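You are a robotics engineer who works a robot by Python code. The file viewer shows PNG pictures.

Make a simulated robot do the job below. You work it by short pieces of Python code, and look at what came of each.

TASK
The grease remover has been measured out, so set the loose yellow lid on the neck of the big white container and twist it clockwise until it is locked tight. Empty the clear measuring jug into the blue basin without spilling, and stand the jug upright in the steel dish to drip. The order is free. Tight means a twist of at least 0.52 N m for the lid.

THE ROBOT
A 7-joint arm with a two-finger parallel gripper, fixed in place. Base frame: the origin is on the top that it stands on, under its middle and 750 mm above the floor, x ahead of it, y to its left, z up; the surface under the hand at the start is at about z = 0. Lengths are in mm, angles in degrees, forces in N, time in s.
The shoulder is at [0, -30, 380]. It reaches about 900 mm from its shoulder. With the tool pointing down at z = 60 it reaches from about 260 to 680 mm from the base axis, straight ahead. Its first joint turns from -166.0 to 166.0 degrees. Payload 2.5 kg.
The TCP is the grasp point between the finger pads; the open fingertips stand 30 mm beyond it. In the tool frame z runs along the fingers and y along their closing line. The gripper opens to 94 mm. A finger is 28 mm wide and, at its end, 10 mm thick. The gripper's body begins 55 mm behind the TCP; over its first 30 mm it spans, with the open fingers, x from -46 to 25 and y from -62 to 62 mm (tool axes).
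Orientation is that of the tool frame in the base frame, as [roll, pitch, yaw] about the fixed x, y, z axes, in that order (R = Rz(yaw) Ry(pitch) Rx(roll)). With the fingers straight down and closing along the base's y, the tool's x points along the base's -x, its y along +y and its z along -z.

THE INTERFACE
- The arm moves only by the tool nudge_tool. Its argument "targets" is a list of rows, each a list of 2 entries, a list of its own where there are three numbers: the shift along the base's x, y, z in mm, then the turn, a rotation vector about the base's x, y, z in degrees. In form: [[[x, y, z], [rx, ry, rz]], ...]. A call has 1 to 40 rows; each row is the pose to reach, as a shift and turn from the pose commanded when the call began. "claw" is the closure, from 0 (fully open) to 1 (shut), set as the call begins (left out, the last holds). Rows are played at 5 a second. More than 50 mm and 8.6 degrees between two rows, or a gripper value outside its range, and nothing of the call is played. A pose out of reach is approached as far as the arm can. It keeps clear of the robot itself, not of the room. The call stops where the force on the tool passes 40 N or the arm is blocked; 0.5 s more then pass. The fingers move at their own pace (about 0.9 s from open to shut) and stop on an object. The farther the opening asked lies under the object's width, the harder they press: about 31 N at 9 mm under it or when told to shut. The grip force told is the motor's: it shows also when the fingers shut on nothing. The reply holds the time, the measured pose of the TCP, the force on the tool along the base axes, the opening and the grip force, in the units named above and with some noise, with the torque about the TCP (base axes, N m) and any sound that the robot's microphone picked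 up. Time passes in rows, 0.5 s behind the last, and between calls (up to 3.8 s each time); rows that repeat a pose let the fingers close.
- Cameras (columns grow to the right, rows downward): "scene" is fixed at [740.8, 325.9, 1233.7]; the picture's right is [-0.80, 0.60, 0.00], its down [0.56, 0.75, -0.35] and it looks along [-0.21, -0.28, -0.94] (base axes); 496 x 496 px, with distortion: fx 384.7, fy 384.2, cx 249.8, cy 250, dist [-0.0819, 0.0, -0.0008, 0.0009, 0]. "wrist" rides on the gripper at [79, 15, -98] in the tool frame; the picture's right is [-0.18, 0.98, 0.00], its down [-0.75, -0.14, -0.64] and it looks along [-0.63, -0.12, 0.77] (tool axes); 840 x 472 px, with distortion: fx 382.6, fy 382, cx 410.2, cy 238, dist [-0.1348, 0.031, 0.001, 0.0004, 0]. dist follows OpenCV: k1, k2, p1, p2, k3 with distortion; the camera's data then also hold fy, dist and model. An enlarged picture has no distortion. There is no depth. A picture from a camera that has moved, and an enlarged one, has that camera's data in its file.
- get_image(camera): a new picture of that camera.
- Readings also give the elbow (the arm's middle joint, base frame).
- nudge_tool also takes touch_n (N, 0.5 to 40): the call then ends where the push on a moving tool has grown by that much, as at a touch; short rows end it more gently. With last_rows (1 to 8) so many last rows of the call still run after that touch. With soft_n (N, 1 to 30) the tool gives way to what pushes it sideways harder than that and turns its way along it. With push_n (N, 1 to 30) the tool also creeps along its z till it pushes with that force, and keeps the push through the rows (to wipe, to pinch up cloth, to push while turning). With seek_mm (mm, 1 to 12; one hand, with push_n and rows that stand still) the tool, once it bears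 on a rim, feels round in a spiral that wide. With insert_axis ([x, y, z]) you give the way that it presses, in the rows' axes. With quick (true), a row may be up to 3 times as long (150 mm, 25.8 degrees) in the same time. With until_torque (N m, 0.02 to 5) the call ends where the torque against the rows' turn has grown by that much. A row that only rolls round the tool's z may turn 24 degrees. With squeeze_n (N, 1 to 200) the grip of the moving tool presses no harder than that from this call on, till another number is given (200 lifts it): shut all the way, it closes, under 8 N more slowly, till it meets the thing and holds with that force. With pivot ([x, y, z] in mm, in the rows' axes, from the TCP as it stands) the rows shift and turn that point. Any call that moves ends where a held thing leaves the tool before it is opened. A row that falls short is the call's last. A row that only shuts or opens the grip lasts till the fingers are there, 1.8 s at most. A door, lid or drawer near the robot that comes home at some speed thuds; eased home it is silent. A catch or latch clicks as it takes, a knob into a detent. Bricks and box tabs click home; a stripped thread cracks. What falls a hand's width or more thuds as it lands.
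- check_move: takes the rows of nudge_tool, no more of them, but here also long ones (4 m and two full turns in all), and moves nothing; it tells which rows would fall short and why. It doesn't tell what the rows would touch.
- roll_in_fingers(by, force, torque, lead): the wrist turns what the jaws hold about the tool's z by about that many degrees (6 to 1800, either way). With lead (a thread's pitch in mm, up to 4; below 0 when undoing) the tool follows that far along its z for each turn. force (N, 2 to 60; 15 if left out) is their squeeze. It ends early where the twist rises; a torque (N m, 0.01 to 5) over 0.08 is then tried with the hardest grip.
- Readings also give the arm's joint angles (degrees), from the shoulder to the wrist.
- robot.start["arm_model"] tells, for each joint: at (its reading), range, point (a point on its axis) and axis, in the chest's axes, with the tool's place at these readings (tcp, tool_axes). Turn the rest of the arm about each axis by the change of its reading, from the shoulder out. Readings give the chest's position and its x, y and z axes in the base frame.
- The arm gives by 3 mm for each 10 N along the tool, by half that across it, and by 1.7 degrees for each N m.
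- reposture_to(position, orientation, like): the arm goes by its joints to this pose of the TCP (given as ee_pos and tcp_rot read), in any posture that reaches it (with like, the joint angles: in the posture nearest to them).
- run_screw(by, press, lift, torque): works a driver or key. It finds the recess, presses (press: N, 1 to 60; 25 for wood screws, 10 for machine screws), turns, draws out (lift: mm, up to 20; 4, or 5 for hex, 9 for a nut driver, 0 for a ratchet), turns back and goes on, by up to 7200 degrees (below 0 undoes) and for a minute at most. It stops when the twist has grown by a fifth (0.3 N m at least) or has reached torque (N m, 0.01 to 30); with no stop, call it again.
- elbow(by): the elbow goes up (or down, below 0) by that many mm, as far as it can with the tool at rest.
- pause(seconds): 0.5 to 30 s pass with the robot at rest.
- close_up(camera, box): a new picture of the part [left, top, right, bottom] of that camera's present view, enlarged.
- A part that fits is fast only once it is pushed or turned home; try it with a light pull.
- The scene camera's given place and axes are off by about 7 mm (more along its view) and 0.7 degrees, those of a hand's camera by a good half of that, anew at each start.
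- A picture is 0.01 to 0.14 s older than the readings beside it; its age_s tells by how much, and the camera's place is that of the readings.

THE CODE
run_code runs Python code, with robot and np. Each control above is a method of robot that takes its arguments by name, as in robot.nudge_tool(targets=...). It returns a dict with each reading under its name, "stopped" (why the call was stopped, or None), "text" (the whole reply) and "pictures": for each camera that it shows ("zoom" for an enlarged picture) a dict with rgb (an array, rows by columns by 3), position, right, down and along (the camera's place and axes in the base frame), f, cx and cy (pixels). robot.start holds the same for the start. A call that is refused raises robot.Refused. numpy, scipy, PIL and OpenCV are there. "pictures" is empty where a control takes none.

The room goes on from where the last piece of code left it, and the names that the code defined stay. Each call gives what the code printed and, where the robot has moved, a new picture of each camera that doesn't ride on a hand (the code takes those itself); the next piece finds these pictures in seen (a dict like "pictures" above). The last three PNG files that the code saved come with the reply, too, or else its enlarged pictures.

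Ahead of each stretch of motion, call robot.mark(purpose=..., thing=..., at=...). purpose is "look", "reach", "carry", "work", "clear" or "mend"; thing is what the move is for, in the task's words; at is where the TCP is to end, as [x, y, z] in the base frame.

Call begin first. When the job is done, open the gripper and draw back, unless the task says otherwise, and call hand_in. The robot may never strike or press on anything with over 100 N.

Request:
begin()

```text
The code runs in /workdir/runs/start0.
clock: 0.0
ee_pos: [241.3, -315.9, 457.7]
tcp_rot: [179.9, 0.0, 180.0]
force: [0.5, 0.3, 0.5]
moment: [0.05, 0.03, -0.01]
opening: 94.1
grasp_force: 0.1
joint angles: [49.4, 3.2, -0.6, 107.6, 0.0, 69.1, -50.1]
elbow: [36.3, -75.4, 744.5]
chest position: [1.0, -0.2, 380.4]
chest axes: [[1.0, 0.0002, 0.0], [-0.0002, 1.0, 0.0], [0.0, 0.0, 1.0]]
at 0 s; pictures: scene
```

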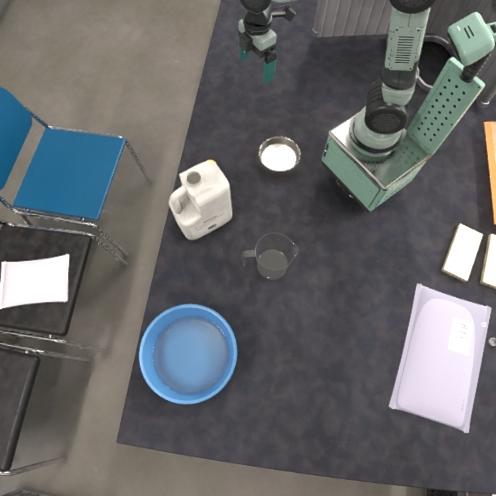

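```python
import json
from PIL import Image
print({k:(v if k not in('pictures',) else list(v)) for k,v in robot.start.items()})
P={}
def save(p,n):
    Image.fromarray(np.asarray(p['rgb']).astype('uint8')).save(n+'.png'); P[n]=p
r=robot.close_up(camera='scene',box=[150,130,270,250]); save(r['pictures']['zoom'],'s1')
print({k:v for k,v in r['pictures']['zoom'].items() if k!='rgb'}, r['pictures']['zoom']['rgb'].shape)
r=robot.close_up(camera='scene',box=[225,210,315,300]); save(r['pictures']['zoom'],'s2')
r=robot.get_image(camera='wrist'); save(r['pictures']['wrist'],'w0')
print({k:v for k,v in r['pictures']['wrist'].items() if k!='rgb'})
```

```text
{'stopped': None, 'text': 'clock: 0.0\nee_pos: [241.3, -315.9, 457.7]\ntcp_rot: [179.9, 0.0, 180.0]\nforce: [0.5, 0.3, 0.5]\nmoment: [0.05, 0.03, -0.01]\nopening: 94.1\ngrasp_force: 0.1\njoint angles: [49.4, 3.2, -0.6, 107.6, 0.0, 69.1, -50.1]\nelbow: [36.3, -75.4, 744.5]\nchest position: [1.0, -0.2, 380.4]\nchest axes: [[1.0, 0.0002, 0.0], [-0.0002, 1.0, 0.0], [0.0, 0.0, 1.0]]', 'clock': 0.0, 'ee_pos': [241.3, -315.9, 457.7], 'tcp_rot': [179.9, 0.0, 180.0], 'force': [0.5, 0.3, 0.5], 'moment': [0.05, 0.03, -0.01], 'opening': 94.1, 'grasp_force': 0.1, 'joint angles': [49.4, 3.2, -0.6, 107.6, 0.0, 69.1, -50.1], 'elbow': [36.3, -75.4, 744.5], 'chest position': [1.0, -0.2, 380.4], 'chest axes': [[1.0, 0.0002, 0.0], [-0.0002, 1.0, 0.0], [0.0, 0.0, 1.0]], 'pictures': ['scene', 'wrist'], 'arm_model': {'at': [49.44, 3.25, -0.6, 107.62, 0.03, 69.13, -50.06], 'range': [[-164.0, 164.0], [-84.0, 118.0], [-147.0, 147.0], [2.0, 147.0], [-164.0, 164.0], [-115.0, 115.0], [-172.0, 172.0]], 'point': [[0.0, -30.0, -110.0], [0.0, -30.0, 0.0], [4.0, -34.7, 109.6], [37.4, -74.3, 363.0], [108.2, -158.8, 360.9], [240.5, -316.7, 282.3], [240.5, -316.7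, 212.3]], 'axis': [[0.0, 0.0, -1.0], [0.7597, 0.6502, 0.0], [0.0368, -0.0431, 0.9984], [0.7665, 0.6423, -0.0006], [0.6, -0.7163, -0.3563], [0.7666, 0.6421, 0.0], [-0.0001, 0.0, -1.0]], 'slides': [False, False, False, False, False, False, False], 'tcp': [240.5, -316.7, 77.3], 'tool_axes': [[-1.0, -0.0002, 0.0001], [-0.0002, 1.0, 0.0], [-0.0001, 0.0, -1.0]]}}
{'position': array([ 740.8,  325.9, 1233.7]), 'right': array([-0.8,  0.6,  0. ]), 'down': array([ 0.5632,  0.7508, -0.3451]), 'along': array([-0.2071, -0.276 , -0.9386]), 'f': 1566.8, 'cx': 412.8, 'cy': 495.9, 'age_s': 0.073} (496, 496, 3)
{'position': array([ 161. , -301.3,  554.8]), 'right': array([ 1.848e-01,  9.828e-01, -8.000e-04]), 'down': array([ 0.7537, -0.1412,  0.6418]), 'along': array([ 0.6307, -0.1192, -0.7669]), 'f': 382.6, 'cx': 410.2, 'cy': 238.0, 'fy': 382.0, 'dist': array([-0.1348,  0.031 ,  0.001 ,  0.0004,  0.    ]), 'model': 'radial', 'age_s': 0.027}
at 0 s; pictures: s1.png, s2.png, w0.png
```

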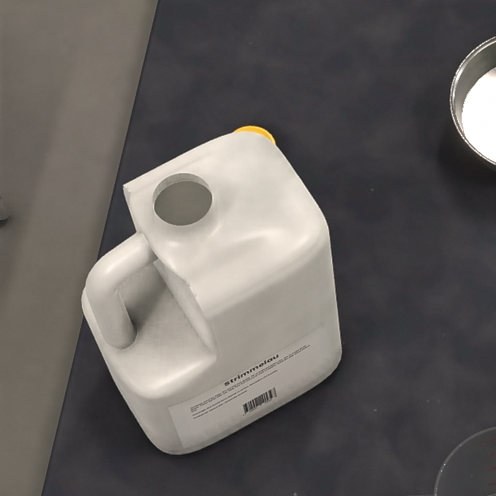

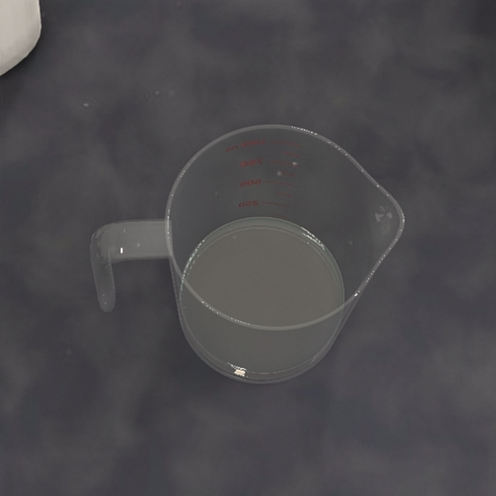

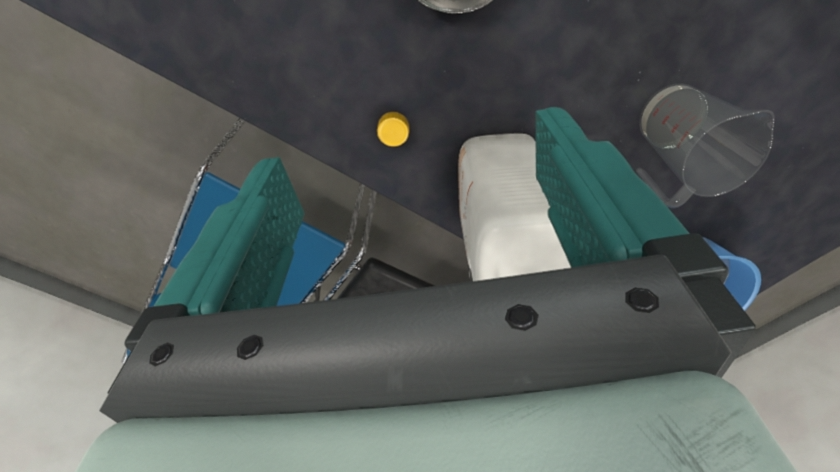

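```python
import cv2
from scipy.spatial.transform import Rotation as Rot
from scipy.optimize import least_squares
def ray(p,u,v):
    fx=p['f']; fy=p.get('fy',fx)
    if p.get('dist') is not None:
        K=np.array([[fx,0,p['cx']],[0,fy,p['cy']],[0,0,1.]])
        x,y=cv2.undistortPoints(np.array([[[u,v]]],float),K,np.array(p['dist'],float)).ravel()
    else: x=(u-p['cx'])/fx; y=(v-p['cy'])/fy
    d=np.array(p['along'])+x*np.array(p['right'])+y*np.array(p['down'])
    return np.array(p['position'],float), d/np.linalg.norm(d)
def atz(p,u,v,z):
    o,d=ray(p,u,v); return o+d*(z-o[2])/d[2]
def proj(p,X):
    X=np.atleast_2d(np.array(X,float))-np.array(p['position'])
    B=np.array([p['right'],p['down'],p['along']]).T
    c=np.linalg.solve(B,X.T).T
    x=c[:,0]/c[:,2]; y=c[:,1]/c[:,2]
    if p.get('dist') is not None:
        k1,k2,p1,p2,k3=p['dist']; r2=x*x+y*y; k=1+k1*r2+k2*r2**2+k3*r2**3
        x,y=x*k+2*p1*x*y+p2*(r2+2*x*x), y*k+p1*(r2+2*y*y)+2*p2*x*y
    return np.c_[x*p['f']+p['cx'], y*p.get('fy',p['f'])+p['cy']]
def tri(*obs):
    A=np.zeros((3,3)); b=np.zeros(3); rs=[ray(*o) for o in obs]
    for o,d in rs:
        M=np.eye(3)-np.outer(d,d); A+=M; b+=M@o
    X=np.linalg.solve(A,b)
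    return X,[round(float(np.linalg.norm(np.cross(X-o,d))),1) for o,d in rs]
def zoom(cam,box,n):
    r=robot.close_up(camera=cam,box=[int(x) for x in box]); save(r['pictures']['zoom'],n); return P[n]
np.set_printoptions(precision=1,suppress=True)
P['s0']=robot.start['pictures']['scene']
zoom('wrist',[620,70,790,220],'w1'); print(P['w1']['rgb'].shape)
zoom('wrist',[350,95,440,165],'w2')
zoom('scene',[240,115,322,197],'s3')
```

```text
(475, 840, 3)
at 0 s; pictures: w1.png, w2.png, s3.png
```

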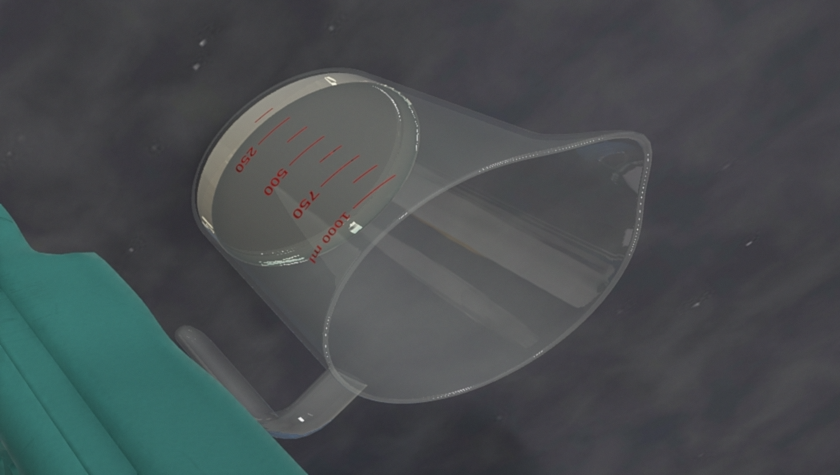

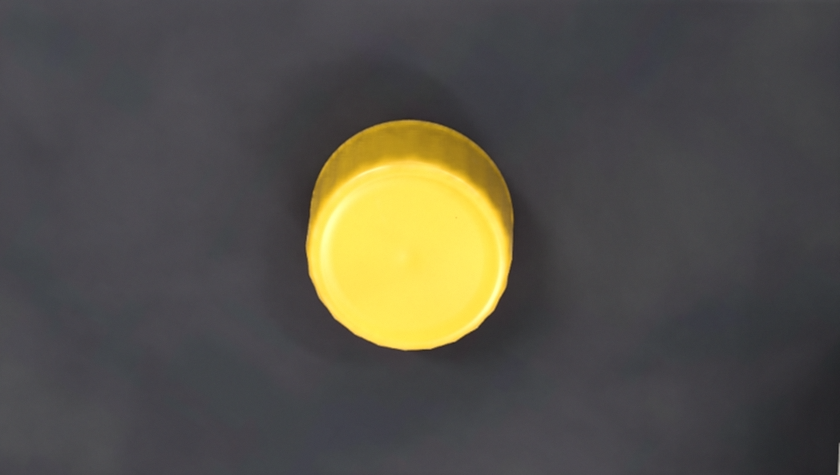

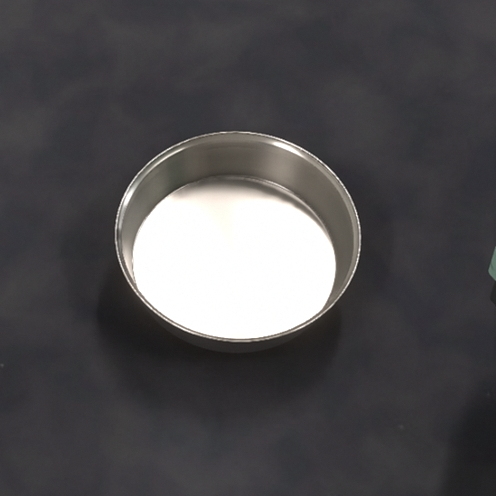

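```python
zoom('scene',[128,294,248,414],'s4')
zoom('scene',[170,150,230,210],'s5')
zoom('wrist',[370,0,660,290],'w3')
```

```text
at 0 s; pictures: s4.png, s5.png, w3.png
```

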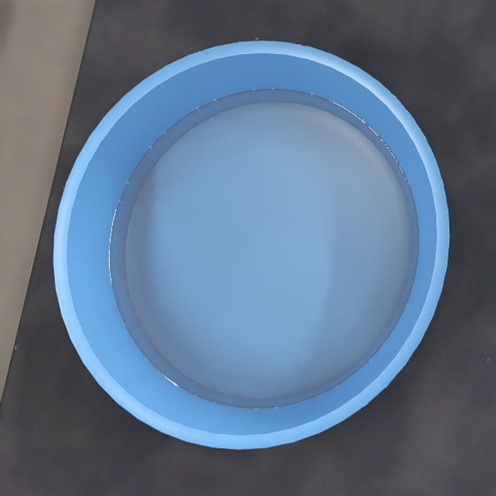

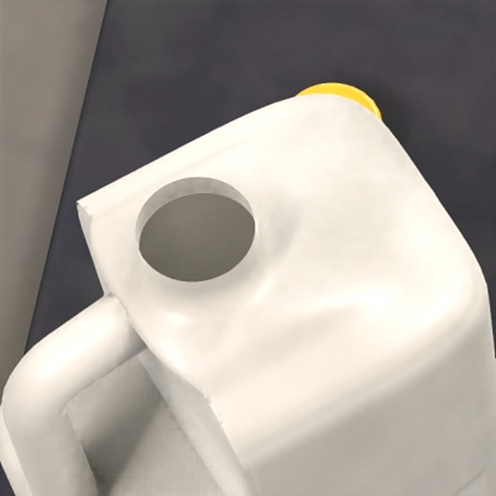

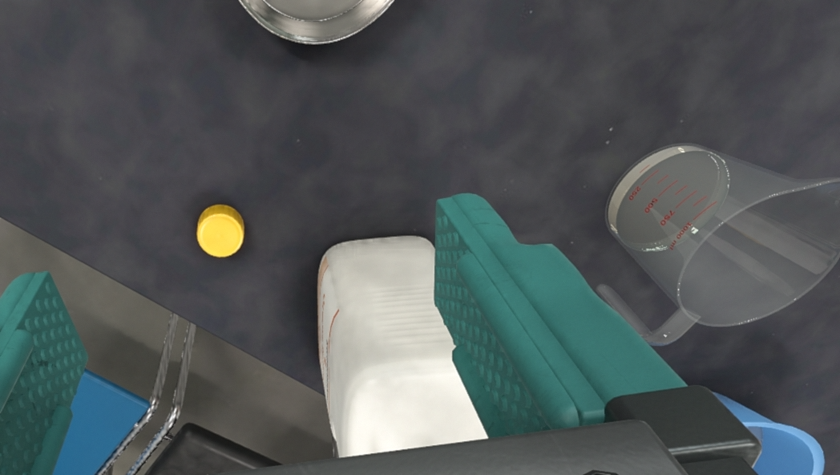

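```python
def fitcirc(obs,x0,fixz=None):
    def res(x):
        z=x[3] if fixz is None else fixz
        out=[]
        for n,pts in obs:
            for u,v in pts:
                X=atz(P[n],u,v,z); out.append(np.hypot(X[0]-x[0],X[1]-x[1])-x[2])
        return out
    s=least_squares(res,x0 if fixz is None else x0[:3]); return s.x, np.round(np.std(s.fun),2)
# lid
top=[(306,255),(320,306),(364,342),(415,350),(460,339),(497,303),(512,254),(410,159),(345,180),(480,187)]
bot=[(408,120),(360,132),(325,165),(460,132),(495,165),(311,205),(512,212)]
print('lid bottom',fitcirc([('w2',bot)],[400,-380,20],0))
for z in (20,25,30): print('lid top',z,fitcirc([('w2',top)],[400,-380,20],z))
print('lid both',fitcirc([('w2',top),('s5',[(298,94),(315,85),(335,83),(355,89),(372,101),(380,114)])],[400,-380,20,25]))
# jug
print('spout',tri((P['s2'],404,213),(P['w1'],648,136)))
print('handle tip',tri((P['s2'],107,310),(P['w1'],181,328)))
print('specks',tri((P['s2'],86,104),(P['w1'],154,149)), tri((P['s2'],157,92),(P['w1'],196,66)))
rimS=[(166,230),(175,185),(205,147),(250,128),(290,127),(180,275),(210,309),(250,327),(290,329),(325,318)]
rimW=[(325,340),(335,295),(365,252),(410,213),(340,382),(380,401),(430,401),(480,387),(530,362)]
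print('rim',fitcirc([('s2',rimS),('w1',rimW)],[450,0,55,140]))
botS=[(181,320),(195,352),(225,376),(262,383),(300,372),(327,350)]
botW=[(193,205),(200,165),(225,125),(262,94),(300,74),(340,68)]
print('jug bottom S',fitcirc([('s2',botS)],[450,0,55],0),'W',fitcirc([('w1',botW)],[450,0,55],0))
liqS=[(181,290),(195,250),(225,225),(260,217),(300,227),(330,255),(344,295),(333,335),(300,366),(260,376),(220,366),(190,335)]
for z in (10,20,30): print('liq',z,fitcirc([('s2',liqS)],[450,0,55],z))
dish=[(115,237),(135,180),(180,143),(237,131),(300,147),(345,190),(361,240),(345,288),(300,327),(237,342),(175,326),(130,285)]
for z in (20,30,40): print('dish',z,fitcirc([('s3',dish)],[250,-200,65],z))
print('dish both',fitcirc([('s3',dish),('w3',[(240,3),(262,27),(290,40),(315,44),(345,39),(372,23),(393,3)])],[250,-200,65,30]))
bas=[(54,255),(70,170),(120,95),(190,53),(255,40),(330,53),(400,100),(440,170),(450,235),(430,320),(380,395),(310,437),(240,449),(160,428),(95,375),(65,315)]
for z in (80,100,120): print('basin',z,fitcirc([('s4',bas)],[800,100,150],z))
neck=[(136,230),(145,203),(170,183),(200,177),(230,185),(250,205),(255,230),(246,256),(222,275),(192,282),(160,274),(142,255)]
for z in (220,250,280): print('neck',z,fitcirc([('s5',neck)],[500,-200,20],z))
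print('cont base',atz(P['s1'],170,453,0),atz(P['s1'],338,370,0), atz(P['w3'],330,245,0),atz(P['w3'],430,238,0))
```

```text
lid bottom (array([ 393. , -371.5,   23.5]), np.float64(0.09))
lid top 20 (array([ 393.6, -371.7,   23.3]), np.float64(0.34))
lid top 25 (array([ 391.4, -371.1,   23.1]), np.float64(0.33))
lid top 30 (array([ 389.3, -370.4,   22.8]), np.float64(0.33))
lid both (array([ 390.1, -372.9,   23.2,   31.3]), np.float64(3.07))
spout (array([380.3,  93.8, 152.2]), [2.8, 2.8])
handle tip (array([521. ,   8.2,  25.9]), [3.1, 3.1])
specks (array([427. , -69.5,  59.5]), [44.5, 44.5]) (array([388.6, -54.7,  57.3]), [41.0, 41.0])
rim (array([441.4,  56.3,  58.6, 148.6]), np.float64(2.16))
jug bottom S (array([442.2,  53.1,  49.1]), np.float64(0.41)) W (array([-298062.1, -324741.2,  441099.6]), np.float64(9.66))
liq 10 (array([439.4,  50.9,  50.4]), np.float64(0.66))
liq 20 (array([441.8,  53.1,  50. ]), np.float64(0.65))
liq 30 (array([444.3,  55.4,  49.6]), np.float64(0.65))
dish 20 (array([ 154.3, -271.7,   76.8]), np.float64(0.63))
dish 30 (array([ 159.1, -266.8,   76.1]), np.float64(0.63))
dish 40 (array([ 164. , -261.8,   75.5]), np.float64(0.62))
dish both (array([ 169.6, -253.7,   73.8,   54.1]), np.float64(1.8))
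basin 80 (array([823. , 133.2, 144.4]), np.float64(1.01))
basin 100 (array([821.5, 136.6, 141.9]), np.float64(0.99))
basin 120 (array([820.1, 139.9, 139.4]), np.float64(0.98))
neck 220 (array([ 513.2, -262.1,   22.3]), np.float64(0.12))
neck 250 (array([ 519.9, -244.7,   21.6]), np.float64(0.12))
neck 280 (array([ 526.6, -227.3,   20.9]), np.float64(0.12))
cont base [ 610.  -191.3    0. ] [ 450.7 -168.4    0. ] [ 433.9 -262.8    0. ] [ 445.3 -159.5    0. ]
at 0 s; pictures: none, as the robot has not moved
```

```python
am=robot.start['arm_model']
CH=np.array([0,0,380.])
def fk(q,allp=False):
    R=np.eye(3); t=np.zeros(3); pts=[]
    for i in range(7):
        a=np.array(am['axis'][i]); a=a/np.linalg.norm(a); p=np.array(am['point'][i])
        pts.append(R@p+t+CH)
        Ri=Rot.from_rotvec(a*np.radians(q[i]-am['at'][i])).as_matrix()
        t=R@(p-Ri@p)+t; R=R@Ri
    pos=R@np.array(am['tcp'])+t+CH; Rt=R@np.array(am['tool_axes']).T
    return (pos,Rt,pts) if allp else (pos,Rt)
lo=np.array(am['range'])[:,0]; hi=np.array(am['range'])[:,1]
def ik(pos,R,q0,w=0.02):
    q0=np.clip(np.array(q0,float),lo+1e-3,hi-1e-3)
    def f(q):
        p,Rq=fk(q); return np.r_[p-pos,200*Rot.from_matrix(Rq@R.T).as_rotvec(),w*(q-q0)]
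    s=least_squares(f,q0,bounds=(lo,hi)); return s.x,np.linalg.norm(s.fun[:6])
def Rof(r): return Rot.from_euler('xyz',r['tcp_rot'],degrees=True).as_matrix()
R0=np.diag([-1.,1,-1])
def Rz(a): return Rot.from_euler('z',a,degrees=True).as_matrix()
print(fk(am['at']))
zoom('wrist',[130,80,690,380],'w4')
zoom('scene',[300,70,450,220],'s6')
zoom('scene',[220,0,310,90],'s7')
```

```text
(array([ 240.5, -316.7,  457.3]), array([[-1., -0., -0.],
       [-0.,  1.,  0.],
       [ 0.,  0., -1.]]))
at 0 s; pictures: w4.png, s6.png, s7.png
```

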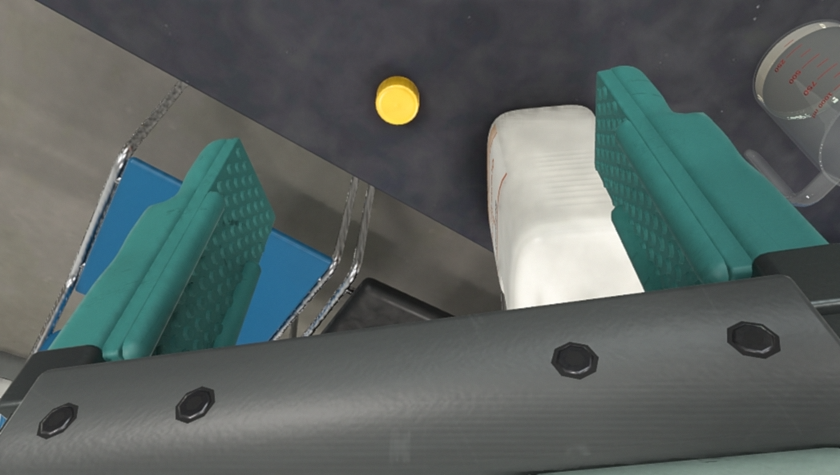

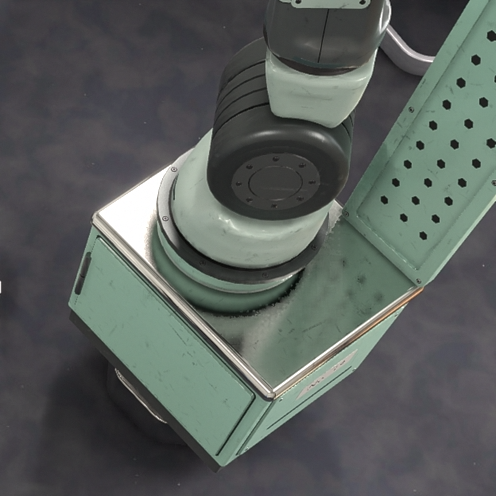

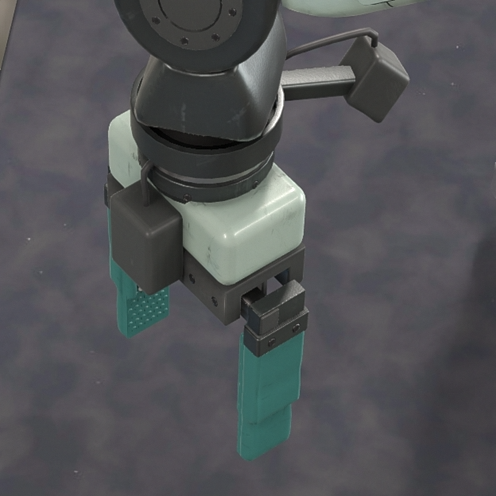

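```python
st=robot.start; T0=np.array(st['ee_pos']); Rs=Rof(st)
def overlay(n,polys,out,col=(255,0,0),sc=1):
    im=np.ascontiguousarray(P[n]['rgb']).astype('uint8').copy()
    if sc!=1: im=cv2.resize(im,None,fx=sc,fy=sc,interpolation=cv2.INTER_CUBIC)
    for X in polys:
        uv=(proj(P[n],X)+0.5)*sc-0.5; cv2.polylines(im,[np.round(uv*16).astype(np.int32)],False,col,1,cv2.LINE_AA,4)
    Image.fromarray(im).save(out+'.png')
def fingers(T,R,op):
    return [T+np.array([[14,s*op/2,-30],[14,s*op/2,30],[-14,s*op/2,30],[-14,s*op/2,-30]])@R.T for s in(-1,1)]
zoom('wrist',[220,90,620,260],'w5')
overlay('w5',fingers(T0,Rs,94),'o1',sc=2); overlay('s7',fingers(T0,Rs,94),'o2',sc=2)
for z in (200,230,260): print(z,[atz(P['s6'],u,v,z) for u,v in [(93,219),(272,397),(422,290)]])
```

```text
200 [array([  62. , -148.3,  200. ]), array([ 59.5, 113.3, 200. ]), array([-146.4,  115.4,  200. ])]
230 [array([  81.7, -134.5,  230. ]), array([ 79.3, 119.5, 230. ]), array([-120.7,  121.5,  230. ])]
260 [array([ 101.4, -120.7,  260. ]), array([ 99. , 125.6, 260. ]), array([-94.9, 127.6, 260. ])]
at 0 s; pictures: w5.png, o1.png, o2.png
```

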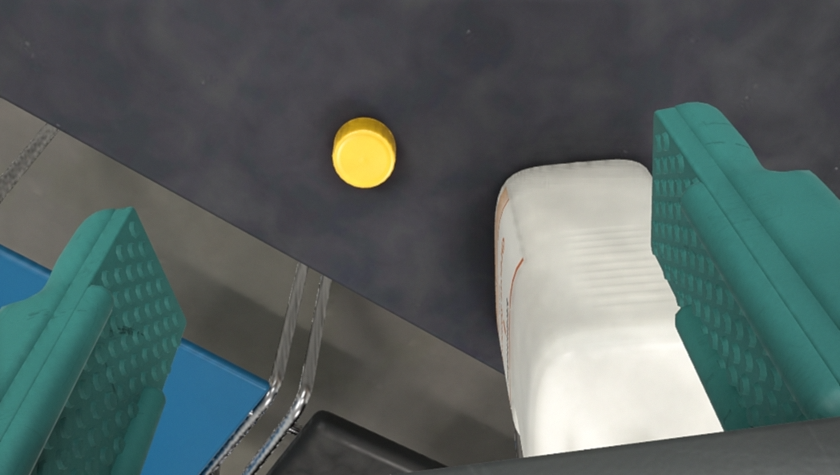

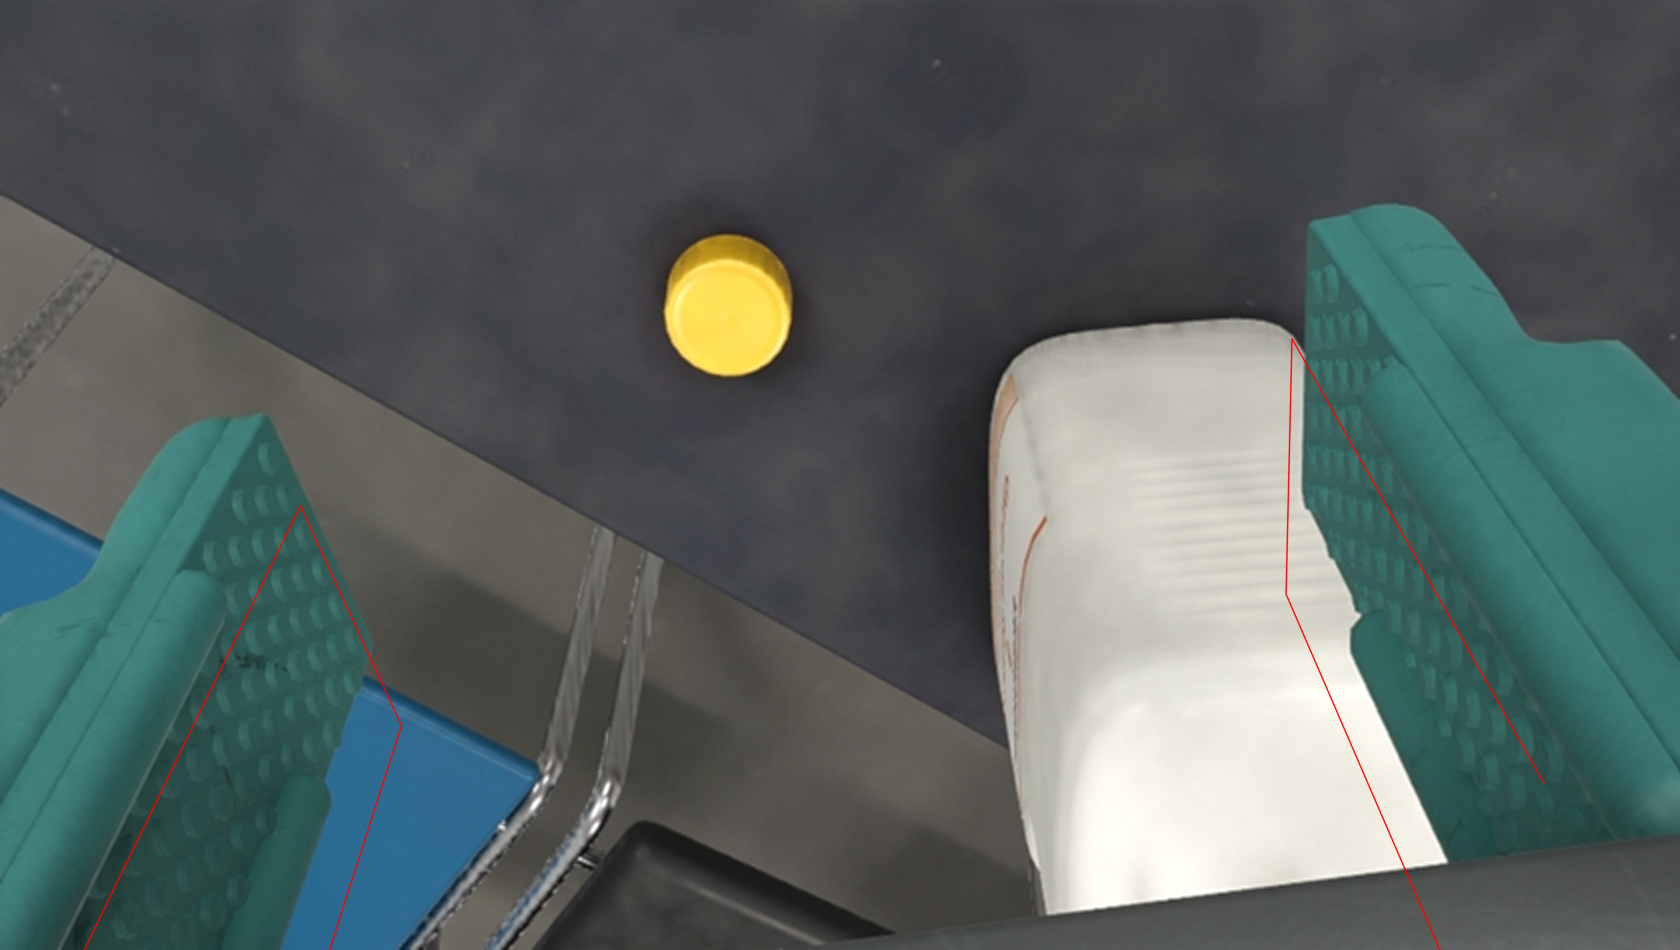

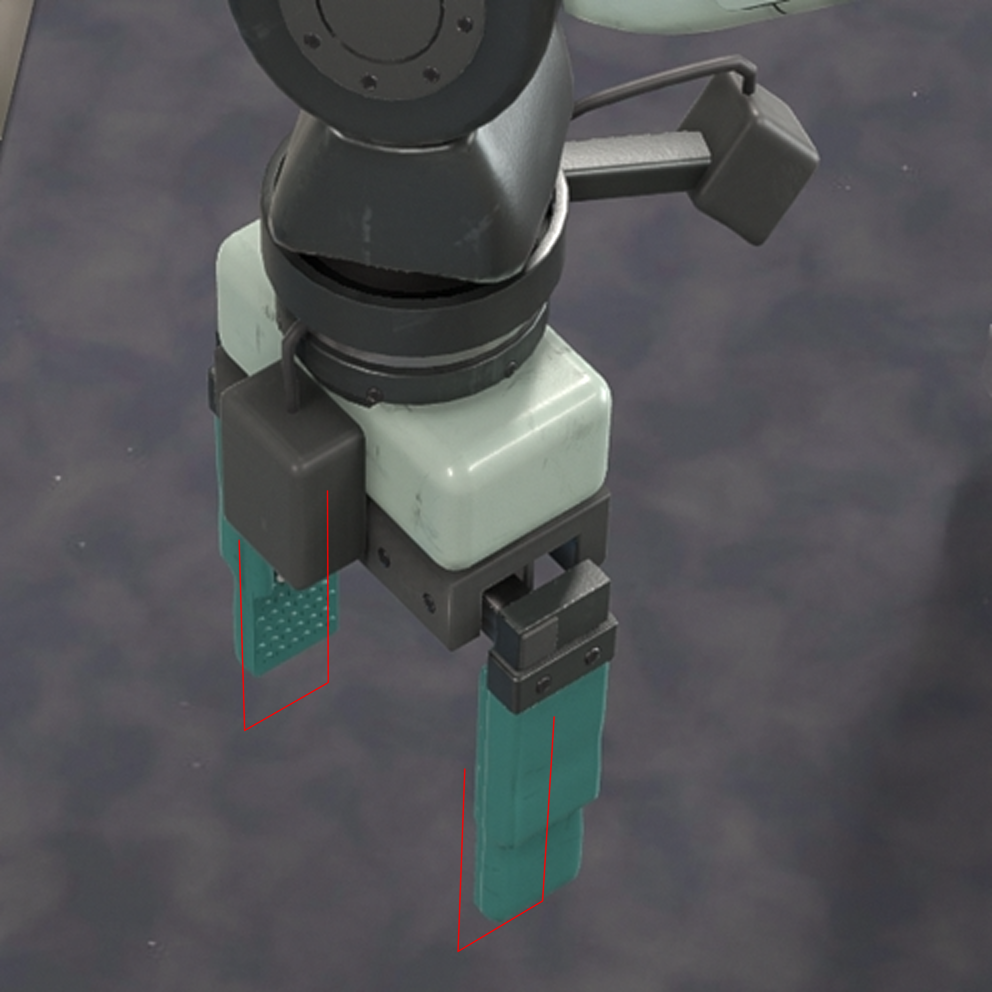

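```python
def corr(p,d):
    B=np.array([p['right'],p['down'],p['along']]).T
    B2=B@Rot.from_rotvec(np.radians(d[3:6])).as_matrix()
    q=dict(p); q['position']=np.array(p['position'])+B@d[:3]; q['right'],q['down'],q['along']=B2.T
    return q
CAL={'w':np.zeros(6),'s':np.zeros(6)}
def C(n,cal=None): return corr(P[n],(cal or CAL)[n[0]])
def circ_res(p,pts,c):
    out=[]
    th=np.linspace(0,2*np.pi,361)
    uv=proj(p,np.c_[c[0]+c[2]*np.cos(th),c[1]+c[2]*np.sin(th),np.full_like(th,c[3])])
    for u,v in pts:
        i=np.argmin(((uv[:-1]+uv[1:])/2-[u,v])**2@[1,1]); t=uv[i+1]-uv[i]; t/=np.linalg.norm(t)
        out.append(t[0]*(v-uv[i,1])-t[1]*(u-uv[i,0]))
    dep=(np.array([c[0],c[1],c[3]])-p['position'])@p['along']
    return np.array(out)*dep/p['f']
def pt_res(p,uv,X):
    dep=(np.array(X)-p['position'])@p['along']
    return (proj(p,X)[0]-uv)*dep/p['f']
# tool pose from a wrist picture's stated camera pose
pw=robot.start['pictures']['wrist']
Bw=Rs.T@np.array([pw['right'],pw['down'],pw['along']]).T; cw=Rs.T@(np.array(pw['position'])-T0); print(cw,np.round(Bw,3).tolist())
def toolpose(n):
    p=P[n]; R=np.array([p['right'],p['down'],p['along']]).T@np.linalg.inv(Bw); return np.array(p['position'])-R@cw,R
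Tw,Rw=toolpose('w5')
known=[('w5',(133.3,206.7),Tw+Rw@[14,-47,30],.5),('w5',(186.2,323.2),Tw+Rw@[-14,-47,30],.5),('w5',(654.2,111.2),Tw+Rw@[14,47,30],.5),('w5',(651.2,249.7),Tw+Rw@[-14,47,30],.5),
       ('s7',(129,338.5),T0+Rs@[-14,-47,30],.8),('s7',(168.5,316),T0+Rs@[14,-47,30],.8)]
points={'spout':([380,94,152],[('s2',(404,213)),('w1',(648,136))],1.5),'htip':([521,8,26],[('s2',(107,303)),('w1',(187,335))],1.5)}
circles={'rim':([441,56,58,148],[('s2',rimS),('w1',rimW)],1.0),
 'lid':([392,-371,23,24],[('w2',top),('s5',[(298,94),(315,85),(335,83),(355,89),(372,101)])],1.0),
 'lidb':([392,-371,23,0],[('w2',bot)],1.0),
 'jb':([442,53,49,0],[('s2',botS),('w1',botW)],1.0),
 'dish':([165,-260,75,45],[('s3',dish),('w3',[(240,3),(262,27),(290,40),(315,44),(345,39),(372,23),(393,3)])],1.0)}
def extra(V): return [V['jb'][3]-1,V['lidb'][3],*( (V['lid'][:2]-V['lidb'][:2])/.3),*((V['rim'][:2]-V['jb'][:2])/.7)]
def bundle(verbose=True):
    names=[(k,3) for k in points]+[(k,4) for k in circles]
    x0=np.r_[CAL['w'],CAL['s'],np.concatenate([np.array((points.get(k) or circles[k])[0],float) for k,_ in names])]
    def unpack(x):
        V={}; i=12
        for k,m in names: V[k]=x[i:i+m]; i+=m
        return {'w':x[:6],'s':x[6:12]},V
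    def f(x,show=False):
        cal,V=unpack(x); out=[x[:3]/5,x[3:6]/.4,x[6:9]/[7,7,12],x[9:12]/.7,np.array(extra(V))]
        cs={}
        def G(n):
            if n not in cs: cs[n]=C(n,cal)
            return cs[n]
        for n,uv,X,s in known:
            e=pt_res(G(n),uv,X); out.append(e/s)
            if show: print('known',n,e)
        for k,(_,ob,s) in points.items():
            for n,uv in ob:
                e=pt_res(G(n),uv,V[k]); out.append(e/s)
                if show: print(k,n,e)
        for k,(_,ob,s) in circles.items():
            for n,pts in ob:
                e=circ_res(G(n),pts,V[k]); out.append(e/s/np.sqrt(max(1,len(pts)/5)))
                if show: print(k,n,'rms %.2f'%np.sqrt(np.mean(e**2)))
        return np.concatenate(out)
    s=least_squares(f,x0,diff_step=None); cal,V=unpack(s.x); CAL.update(cal)
    if verbose: f(s.x,True)
    print({k:np.round(v,2).tolist() for k,v in cal.items()}); print(V); return V
V=bundle()
for z in (220,250,280): print(z,atz(C('s5'),195.5,229.5,z))
print('cont base',atz(C('s1'),170,453,0),atz(C('s1'),338,370,0), atz(C('w3'),330,245,0),atz(C('w3'),430,238,0))
```

```text
[ 80.3  14.8 -97.1] [[-0.185, -0.754, -0.631], [0.983, -0.14, -0.121], [0.003, -0.642, 0.767]]
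known w5 [-0.1 -0.4]
known w5 [0.3 0.3]
known w5 [-0.1 -0.1]
known w5 [-0.2  0.3]
known s7 [-0.6  0.5]
known s7 [ 0.8 -0.5]
spout s2 [ 0. -0.]
spout w1 [-0.  0.]
htip s2 [-0.8 -0.1]
htip w1 [ 0.4 -0.5]
rim s2 rms 0.27
rim w1 rms 0.35
lid w2 rms 0.33
lid s5 rms 0.27
lidb w2 rms 0.11
jb s2 rms 0.50
jb w1 rms 0.33
dish s3 rms 0.55
dish w3 rms 0.39
{'w': [1.06, 7.68, 6.96, -0.08, -0.11, 0.14], 's': [-0.01, 2.1, 2.24, -0.46, -0.2, 0.03]}
{'spout': array([392.6,  98.1, 148.1]), 'htip': array([532.9,  10.4,  29.9]), 'rim': array([453.3,  60.4,  59.1, 144.9]), 'lid': array([ 404. , -373.3,   23.2,   21.4]), 'lidb': array([ 404. , -373.3,   23.6,   -0. ]), 'jb': array([453.3,  60.4,  49.4,   1.1]), 'dish': array([ 180.6, -250.1,   74.6,   43.4])}
220 [ 523.6 -252.8  220. ]
250 [ 530.1 -235.6  250. ]
280 [ 536.6 -218.4  280. ]
cont base [ 621.  -182.7    0. ] [ 462.8 -159.6    0. ] [ 445.1 -264.6    0. ] [ 456.8 -161.4    0. ]
at 0 s; pictures: none, as the robot has not moved
```

```python
from scipy.spatial.transform import Slerp
from scipy.interpolate import PchipInterpolator
S={'p':np.array([240.5,-316.7,457.3]),'R':R0.copy(),'r':robot.start}
def rows_of(poses):
    return [[(np.array(p)-S['p']).round(2).tolist(),Rot.from_matrix(R@S['R'].T).as_rotvec(degrees=True).round(3).tolist()] for p,R in poses]
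def show(r):
    print('t',r['clock'],'pos',r['ee_pos'],'rot',r['tcp_rot'],'F',r['force'],'M',r['moment'],'open',r['opening'],'grip',r['grasp_force'],'q',r['joint angles'],'stopped',r['stopped'])
    for l in r['text'].split('\n'):
        if l.split(':')[0] not in('clock','ee_pos','tcp_rot','force','moment','opening','grasp_force','joint angles','elbow','chest position','chest axes'): print('  |',l)
def play(poses,**kw):
    r=robot.nudge_tool(targets=rows_of(poses),**kw); S['r']=r
    if r['stopped'] or any(k in kw for k in('push_n','soft_n')) or np.linalg.norm(np.array(r['ee_pos'])-poses[-1][0])>4:
        S['p']=np.array(r['ee_pos'],float); S['R']=Rof(r)
    else: S['p']=np.array(poses[-1][0],float); S['R']=poses[-1][1]
    show(r); return r
def timed(fn,step=42,ang=7.8,ramp=2):
    # fn(u)->(p,R), u in 0..1 ; resample at an even pace with soft ends
    us=np.linspace(0,1,401); ps=[fn(u) for u in us]
    c=np.r_[0,np.cumsum([max(np.linalg.norm(b[0]-a[0])/step,np.degrees(Rot.from_matrix(b[1]@a[1].T).magnitude())/ang,1e-9) for a,b in zip(ps,ps[1:])])]
    n=1
    while True:
        w=np.array([min(1,(i+1)/(ramp+1),(n-i)/(ramp+1)) for i in range(n)])
        if w.sum()>=c[-1]: break
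        n+=1
    return [fn(float(np.interp(s,c,us))) for s in np.cumsum(w)/w.sum()*c[-1]]
def bez(ctrl,R1=None,rot=(0,1),p0=None,Ra=None):
    pts=[np.array(S['p'] if p0 is None else p0,float)]+[np.array(c,float) for c in ctrl]
    Ra=S['R'] if Ra is None else Ra; R1=Ra if R1 is None else R1
    rv=Rot.from_matrix(R1@Ra.T).as_rotvec()
    def fn(u):
        a=pts
        while len(a)>1: a=[(1-u)*x+u*y for x,y in zip(a,a[1:])]
        k=np.clip((u-rot[0])/(rot[1]-rot[0]),0,1)
        return a[0],Rot.from_rotvec(rv*k).as_matrix()@Ra
    return fn
def wpic(n):
    r=robot.get_image(camera='wrist'); save(r['pictures']['wrist'],n); return r
Rl=Rz(45)@R0
print(ik(np.array([404,-373,34.]),Rl,am['at']))
poses=timed(bez([[390,-368,300],[404,-373,95]],Rl))
print(len(poses), robot.check_move(targets=rows_of(poses))['text'])
robot.mark(purpose='reach',thing='loose yellow lid',at=[404,-373,34])
r=play(poses,claw=0.2)
wpic('w6'); zoom('wrist',[250,10,590,230],'w7'); zoom('scene',[150,70,270,190],'s8')
```

```text
(array([ 45.8,  64.2,   8.1,  88.1, -15.3,  28.8, -73.8]), np.float64(0.006993852048272903))
12 every row is in reach
t 2.9 pos [402.9, -376.2, 94.6] rot [179.8, 0.0, -135.0] F [-0.4, -0.9, -0.3] M [0.01, 0.04, -0.01] open 75.0 grip 0.1 q [45.6, 56.4, 7.3, 91.0, -11.1, 33.4, -77.2] stopped None
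  | joints allow a turn about the tool's z of: [300.0, -130.0]
at 3 s; pictures: scene, w6.png, w7.png, s8.png
```

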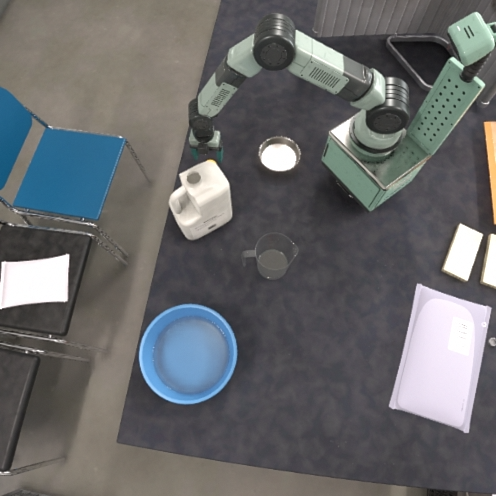

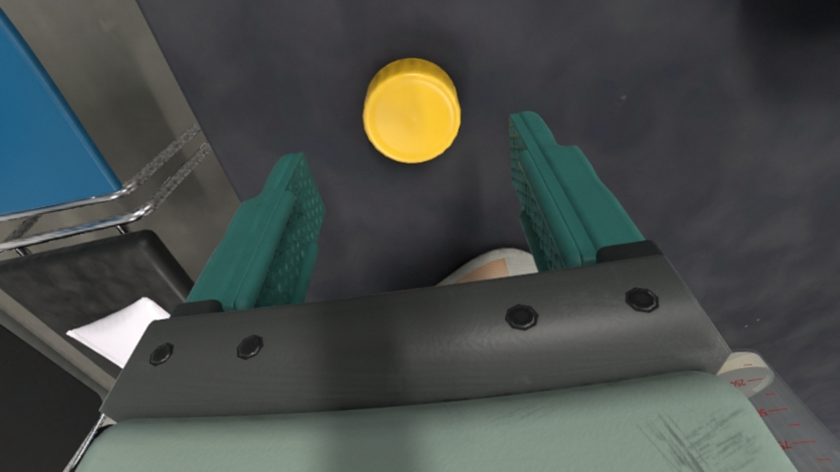

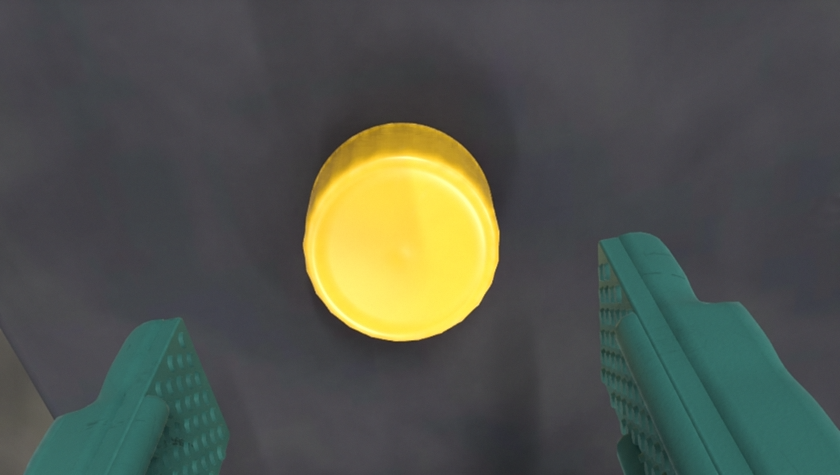

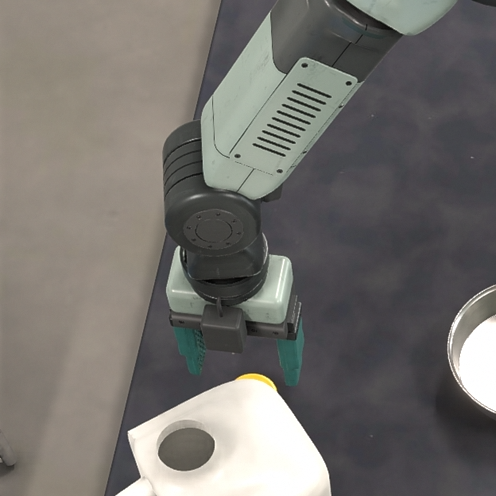

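```python
for i in range(4):
    r=robot.get_image(camera='wrist'); print(r['clock'],r['ee_pos'],r['tcp_rot'],r['pictures']['wrist']['position'])
print(toolpose('w7')[0],toolpose('w6')[0],toolpose('w5')[0])
top7=[(303,246),(315,291),(351,328),(404,341),(455,327),(489,287),(499,236),(400,152),(340,175),(465,178)]
bot7=[(400,123),(360,132),(325,161),(440,131),(475,160),(313,186),(489,188)]
print('top',least_squares(lambda c:circ_res(C('w7'),top7,[*c,21]),[404,-373,23]).x,'bot',least_squares(lambda c:circ_res(C('w7'),bot7,[*c,0]),[404,-373,23]).x)
circles['lid'][1].append(('w7',top7)); circles['lidb'][1].append(('w7',bot7))
T7,R7=toolpose('w7')
known+= [('w7',(181,318),T7+R7@[14,-37.5,30],.5),('w7',(229,437),T7+R7@[-14,-37.5,30],.5),('w7',(598.5,241),T7+R7@[14,37.5,30],.5),('w7',(601,379),T7+R7@[-14,37.5,30],.5)]
V=bundle()
P['tmp']=C('s8'); overlay('tmp',fingers(T7,R7,75),'o1',sc=2)
```

```text
Traceback (most recent call last):
  File "code9", line 3, in <module>
    r=robot.get_image(camera='wrist'); print(r['clock'],r['ee_pos'],r['tcp_rot'],r['pictures']['wrist']['position'])
                                             ~^^^^^^^^^
KeyError: 'clock'
at 3 s; pictures: none, as the robot has not moved
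```

```python
for i in range(3):
    r=robot.get_image(camera='wrist'); print(list(r),r['pictures']['wrist']['position'])
print(toolpose('w7')[0],toolpose('w6')[0],toolpose('w5')[0])
top7=[(303,246),(315,291),(351,328),(404,341),(455,327),(489,287),(499,236),(400,152),(340,175),(465,178)]
bot7=[(400,123),(360,132),(325,161),(440,131),(475,160),(313,186),(489,188)]
print('top',least_squares(lambda c:circ_res(C('w7'),top7,[*c,21]),[404,-373,23]).x,'bot',least_squares(lambda c:circ_res(C('w7'),bot7,[*c,0]),[404,-373,23]).x)
circles['lid'][1].append(('w7',top7)); circles['lidb'][1].append(('w7',bot7))
T7,R7=toolpose('w7')
known+= [('w7',(181,318),T7+R7@[14,-37.5,30],.5),('w7',(229,437),T7+R7@[-14,-37.5,30],.5),('w7',(598.5,241),T7+R7@[14,37.5,30],.5),('w7',(601,379),T7+R7@[-14,37.5,30],.5)]
V=bundle()
P['tmp']=C('s8'); overlay('tmp',fingers(T7,R7,75),'o1',sc=2)
```

```text
['stopped', 'text', 'taken', 'pictures'] [ 335.5 -421.6  192.9]
['stopped', 'text', 'taken', 'pictures'] [ 335.5 -421.6  192.9]
['stopped', 'text', 'taken', 'pictures'] [ 335.5 -421.6  192.9]
[ 402.3 -374.9   95.7] [ 402.3 -374.9   95.7] [ 241.3 -315.9  457.7]
top [ 402.2 -373.9   22.8] bot [ 402.2 -373.9   23.6]
known w5 [-0.2 -0.4]
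known w5 [0.2 0.4]
known w5 [-0.  -0.1]
known w5 [-0.1  0.4]
known s7 [-0.6  0.5]
known s7 [ 0.8 -0.5]
known w7 [ 0.  -0.5]
known w7 [0.5 0.1]
known w7 [-0.2 -0.1]
known w7 [-0.1  0.1]
spout s2 [-0.1  0. ]
spout w1 [ 0. -0.]
htip s2 [-0.8 -0.1]
htip w1 [ 0.4 -0.5]
rim s2 rms 0.25
rim w1 rms 0.38
lid w2 rms 0.40
lid s5 rms 0.27
lid w7 rms 0.33
lidb w2 rms 0.16
lidb w7 rms 0.11
jb s2 rms 0.49
jb w1 rms 0.31
dish s3 rms 0.53
dish w3 rms 0.37
{'w': [1.42, 8.05, 7.32, 0.12, -0.23, 0.1], 's': [-1.33, 0.63, 5.34, -0.45, -0.12, 0.01]}
{'spout': array([391.4,  96.6, 147.7]), 'htip': array([531.2,   9.2,  29. ]), 'rim': array([451.8,  59. ,  59. , 144.3]), 'lid': array([ 402.3, -373.9,   23. ,   20.7]), 'lidb': array([ 402.3, -373.9,   23.7,   -0.1]), 'jb': array([451.7,  59. ,  49.5,   0.9]), 'dish': array([ 179.5, -250.6,   74.5,   43.2])}
at 3 s; pictures: o1.png
```

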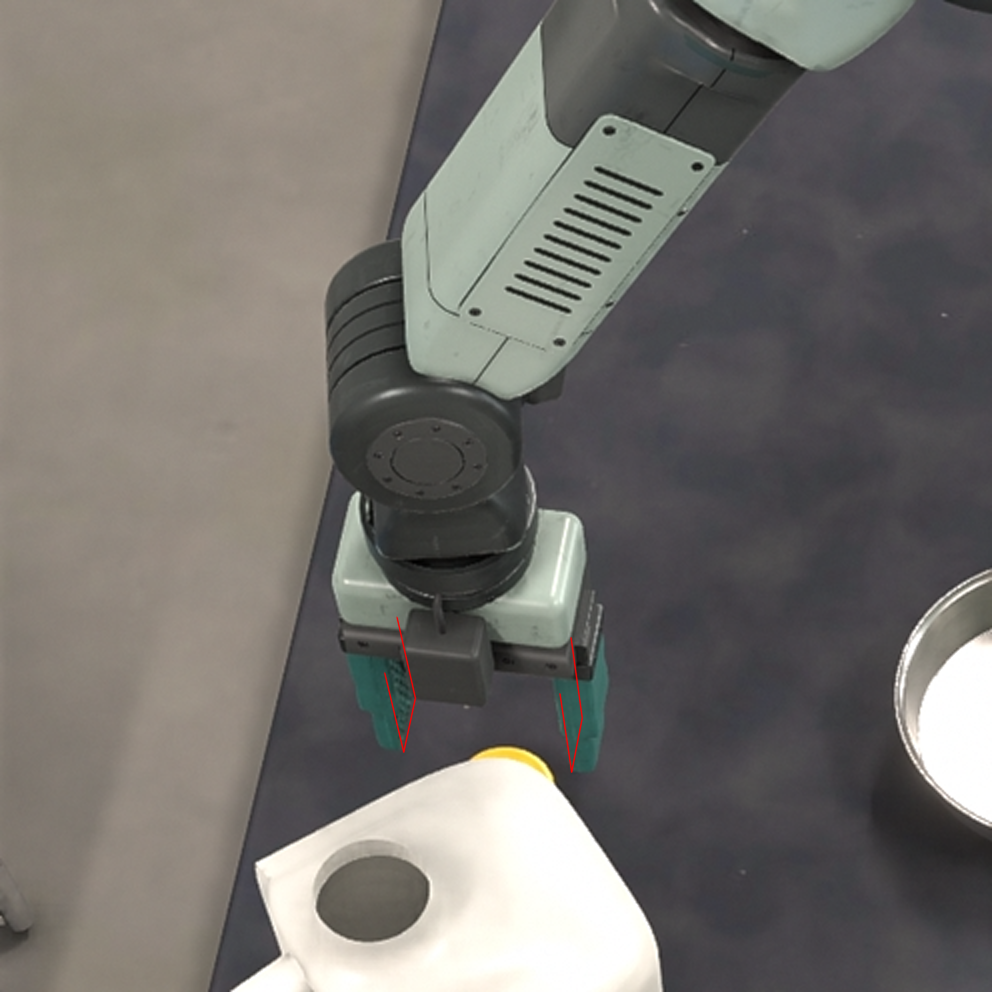

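```python
tgt=S['p']+[0,0.8,-61]
r=play(timed(bez([tgt]),step=25))
if not r['stopped']:
    r=play([(S['p'],S['R'])]*2,claw=1.0)
wpic('w8'); zoom('wrist',[270,100,570,290],'w9')
```

```text
t 4.3 pos [403.5, -373.3, 34.8] rot [179.9, 0.1, -135.0] F [-0.5, 0.4, -0.4] M [-0.01, -0.01, 0.02] open 75.0 grip 0.1 q [44.6, 63.9, 6.3, 88.3, -11.9, 28.5, -76.3] stopped None
  | joints allow a turn about the tool's z of: [300.0, -130.0]
t 5.5 pos [403.5, -373.4, 34.8] rot [180.0, 0.0, -135.0] F [-0.1, -1.2, 0.1] M [0.01, 0.04, 0.0] open 46.2 grip 30.8 q [44.6, 63.8, 6.3, 88.4, -11.9, 28.5, -76.3] stopped None
  | mean force: [0.09, 0.14, 0.21]
  | joints allow a turn about the tool's z of: [300.0, -130.0]
at 6 s; pictures: scene, w8.png, w9.png
```

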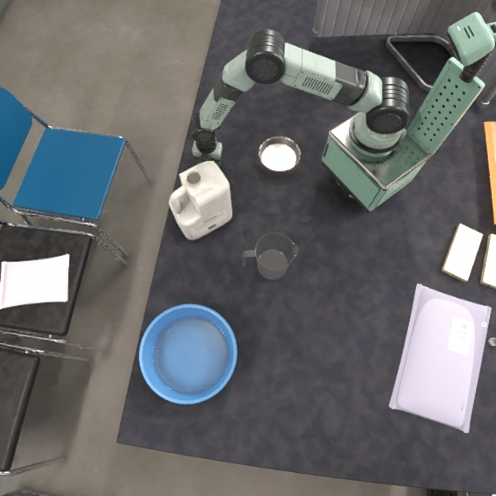

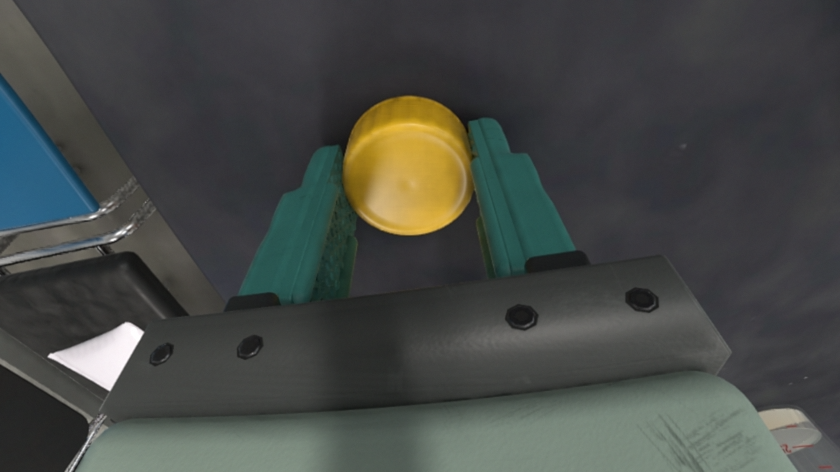

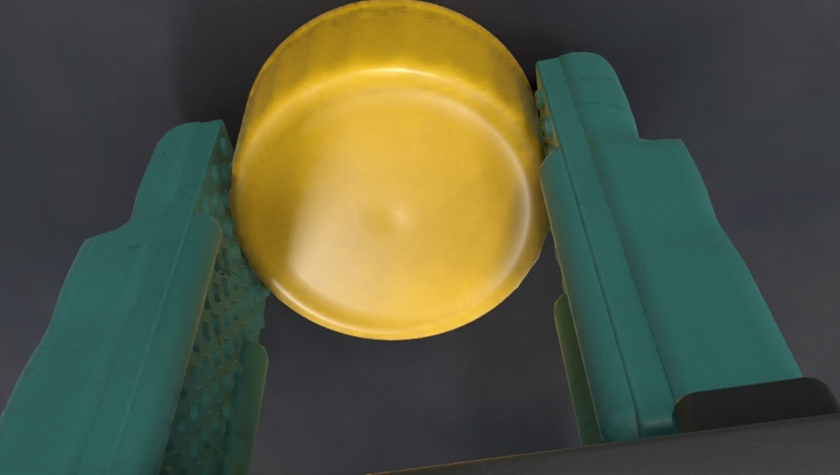

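```python
def toolcam(n):
    T,R=toolpose(n); c=C(n); q=dict(c); Ri=np.linalg.inv(R); q['position']=Ri@(c['position']-T)
    for k in('right','down','along'): q[k]=Ri@c[k]
    return q
top9=[(231,195),(245,257),(290,310),(345,335),(400,339),(460,326),(510,293),(540,255)]
bot9=[(250,95),(270,56),(310,21),(350,4),(450,8),(490,32),(520,66)]
print('lid in tool: top',least_squares(lambda c:circ_res(toolcam('w9'),top9,[*c,14.5]),[0,0,23]).x,'bot',least_squares(lambda c:circ_res(toolcam('w9'),bot9,[*c,34.8]),[0,0,23]).x, 'dimple',atz(toolcam('w9'),393,215,13.5))
Rn=Rz(120)@R0
poses=timed(bez([[402,-378,300],[410,-370,400],[500,-265,395],[533,-226,372]],Rn,rot=(0.15,1)))
for p,R in poses: print(p)
print(robot.check_move(targets=rows_of(poses))['text'])
robot.mark(purpose='carry',thing='yellow lid to the neck of the big white container',at=[533,-226,295])
r=play(poses)
wpic('w10'); zoom('wrist',[250,0,590,190],'w11'); zoom('scene',[150,125,240,215],'s9')
```

```text
lid in tool: top [ 1.9  0.1 22.4] bot [ 2.1  0.3 23.2] dimple [ 2.7  0.6 13.5]
[ 403.9 -372.5   47.6]
[ 403.8 -373.    74.8]
[ 403.9 -373.4  115.7]
[ 404.6 -373.1  156.5]
[ 406.1 -371.9  197.3]
[ 409.1 -369.   238. ]
[ 414.3 -363.3  278.1]
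[ 423.2 -353.5  315.8]
[ 435.3 -339.8  344.8]
[ 450.  -322.9  364.8]
[ 466.8 -303.4  377.1]
[ 484.8 -282.5  382.7]
[ 502.8 -261.4  382.9]
[ 519.5 -241.9  378.9]
[ 528.9 -230.8  374.5]
[ 533. -226.  372.]
every row is in reach
t 9.2 pos [532.2, -226.1, 372.0] rot [-180.0, 0.0, -60.0] F [-0.2, 0.3, -0.1] M [-0.02, -0.02, -0.02] open 46.4 grip 31.3 q [37.7, 39.9, 30.5, 72.6, -20.0, 72.6, -127.1] stopped None
  | joints allow a turn about the tool's z of: [340.0, -60.0]
at 9 s; pictures: scene, w10.png, w11.png, s9.png
```

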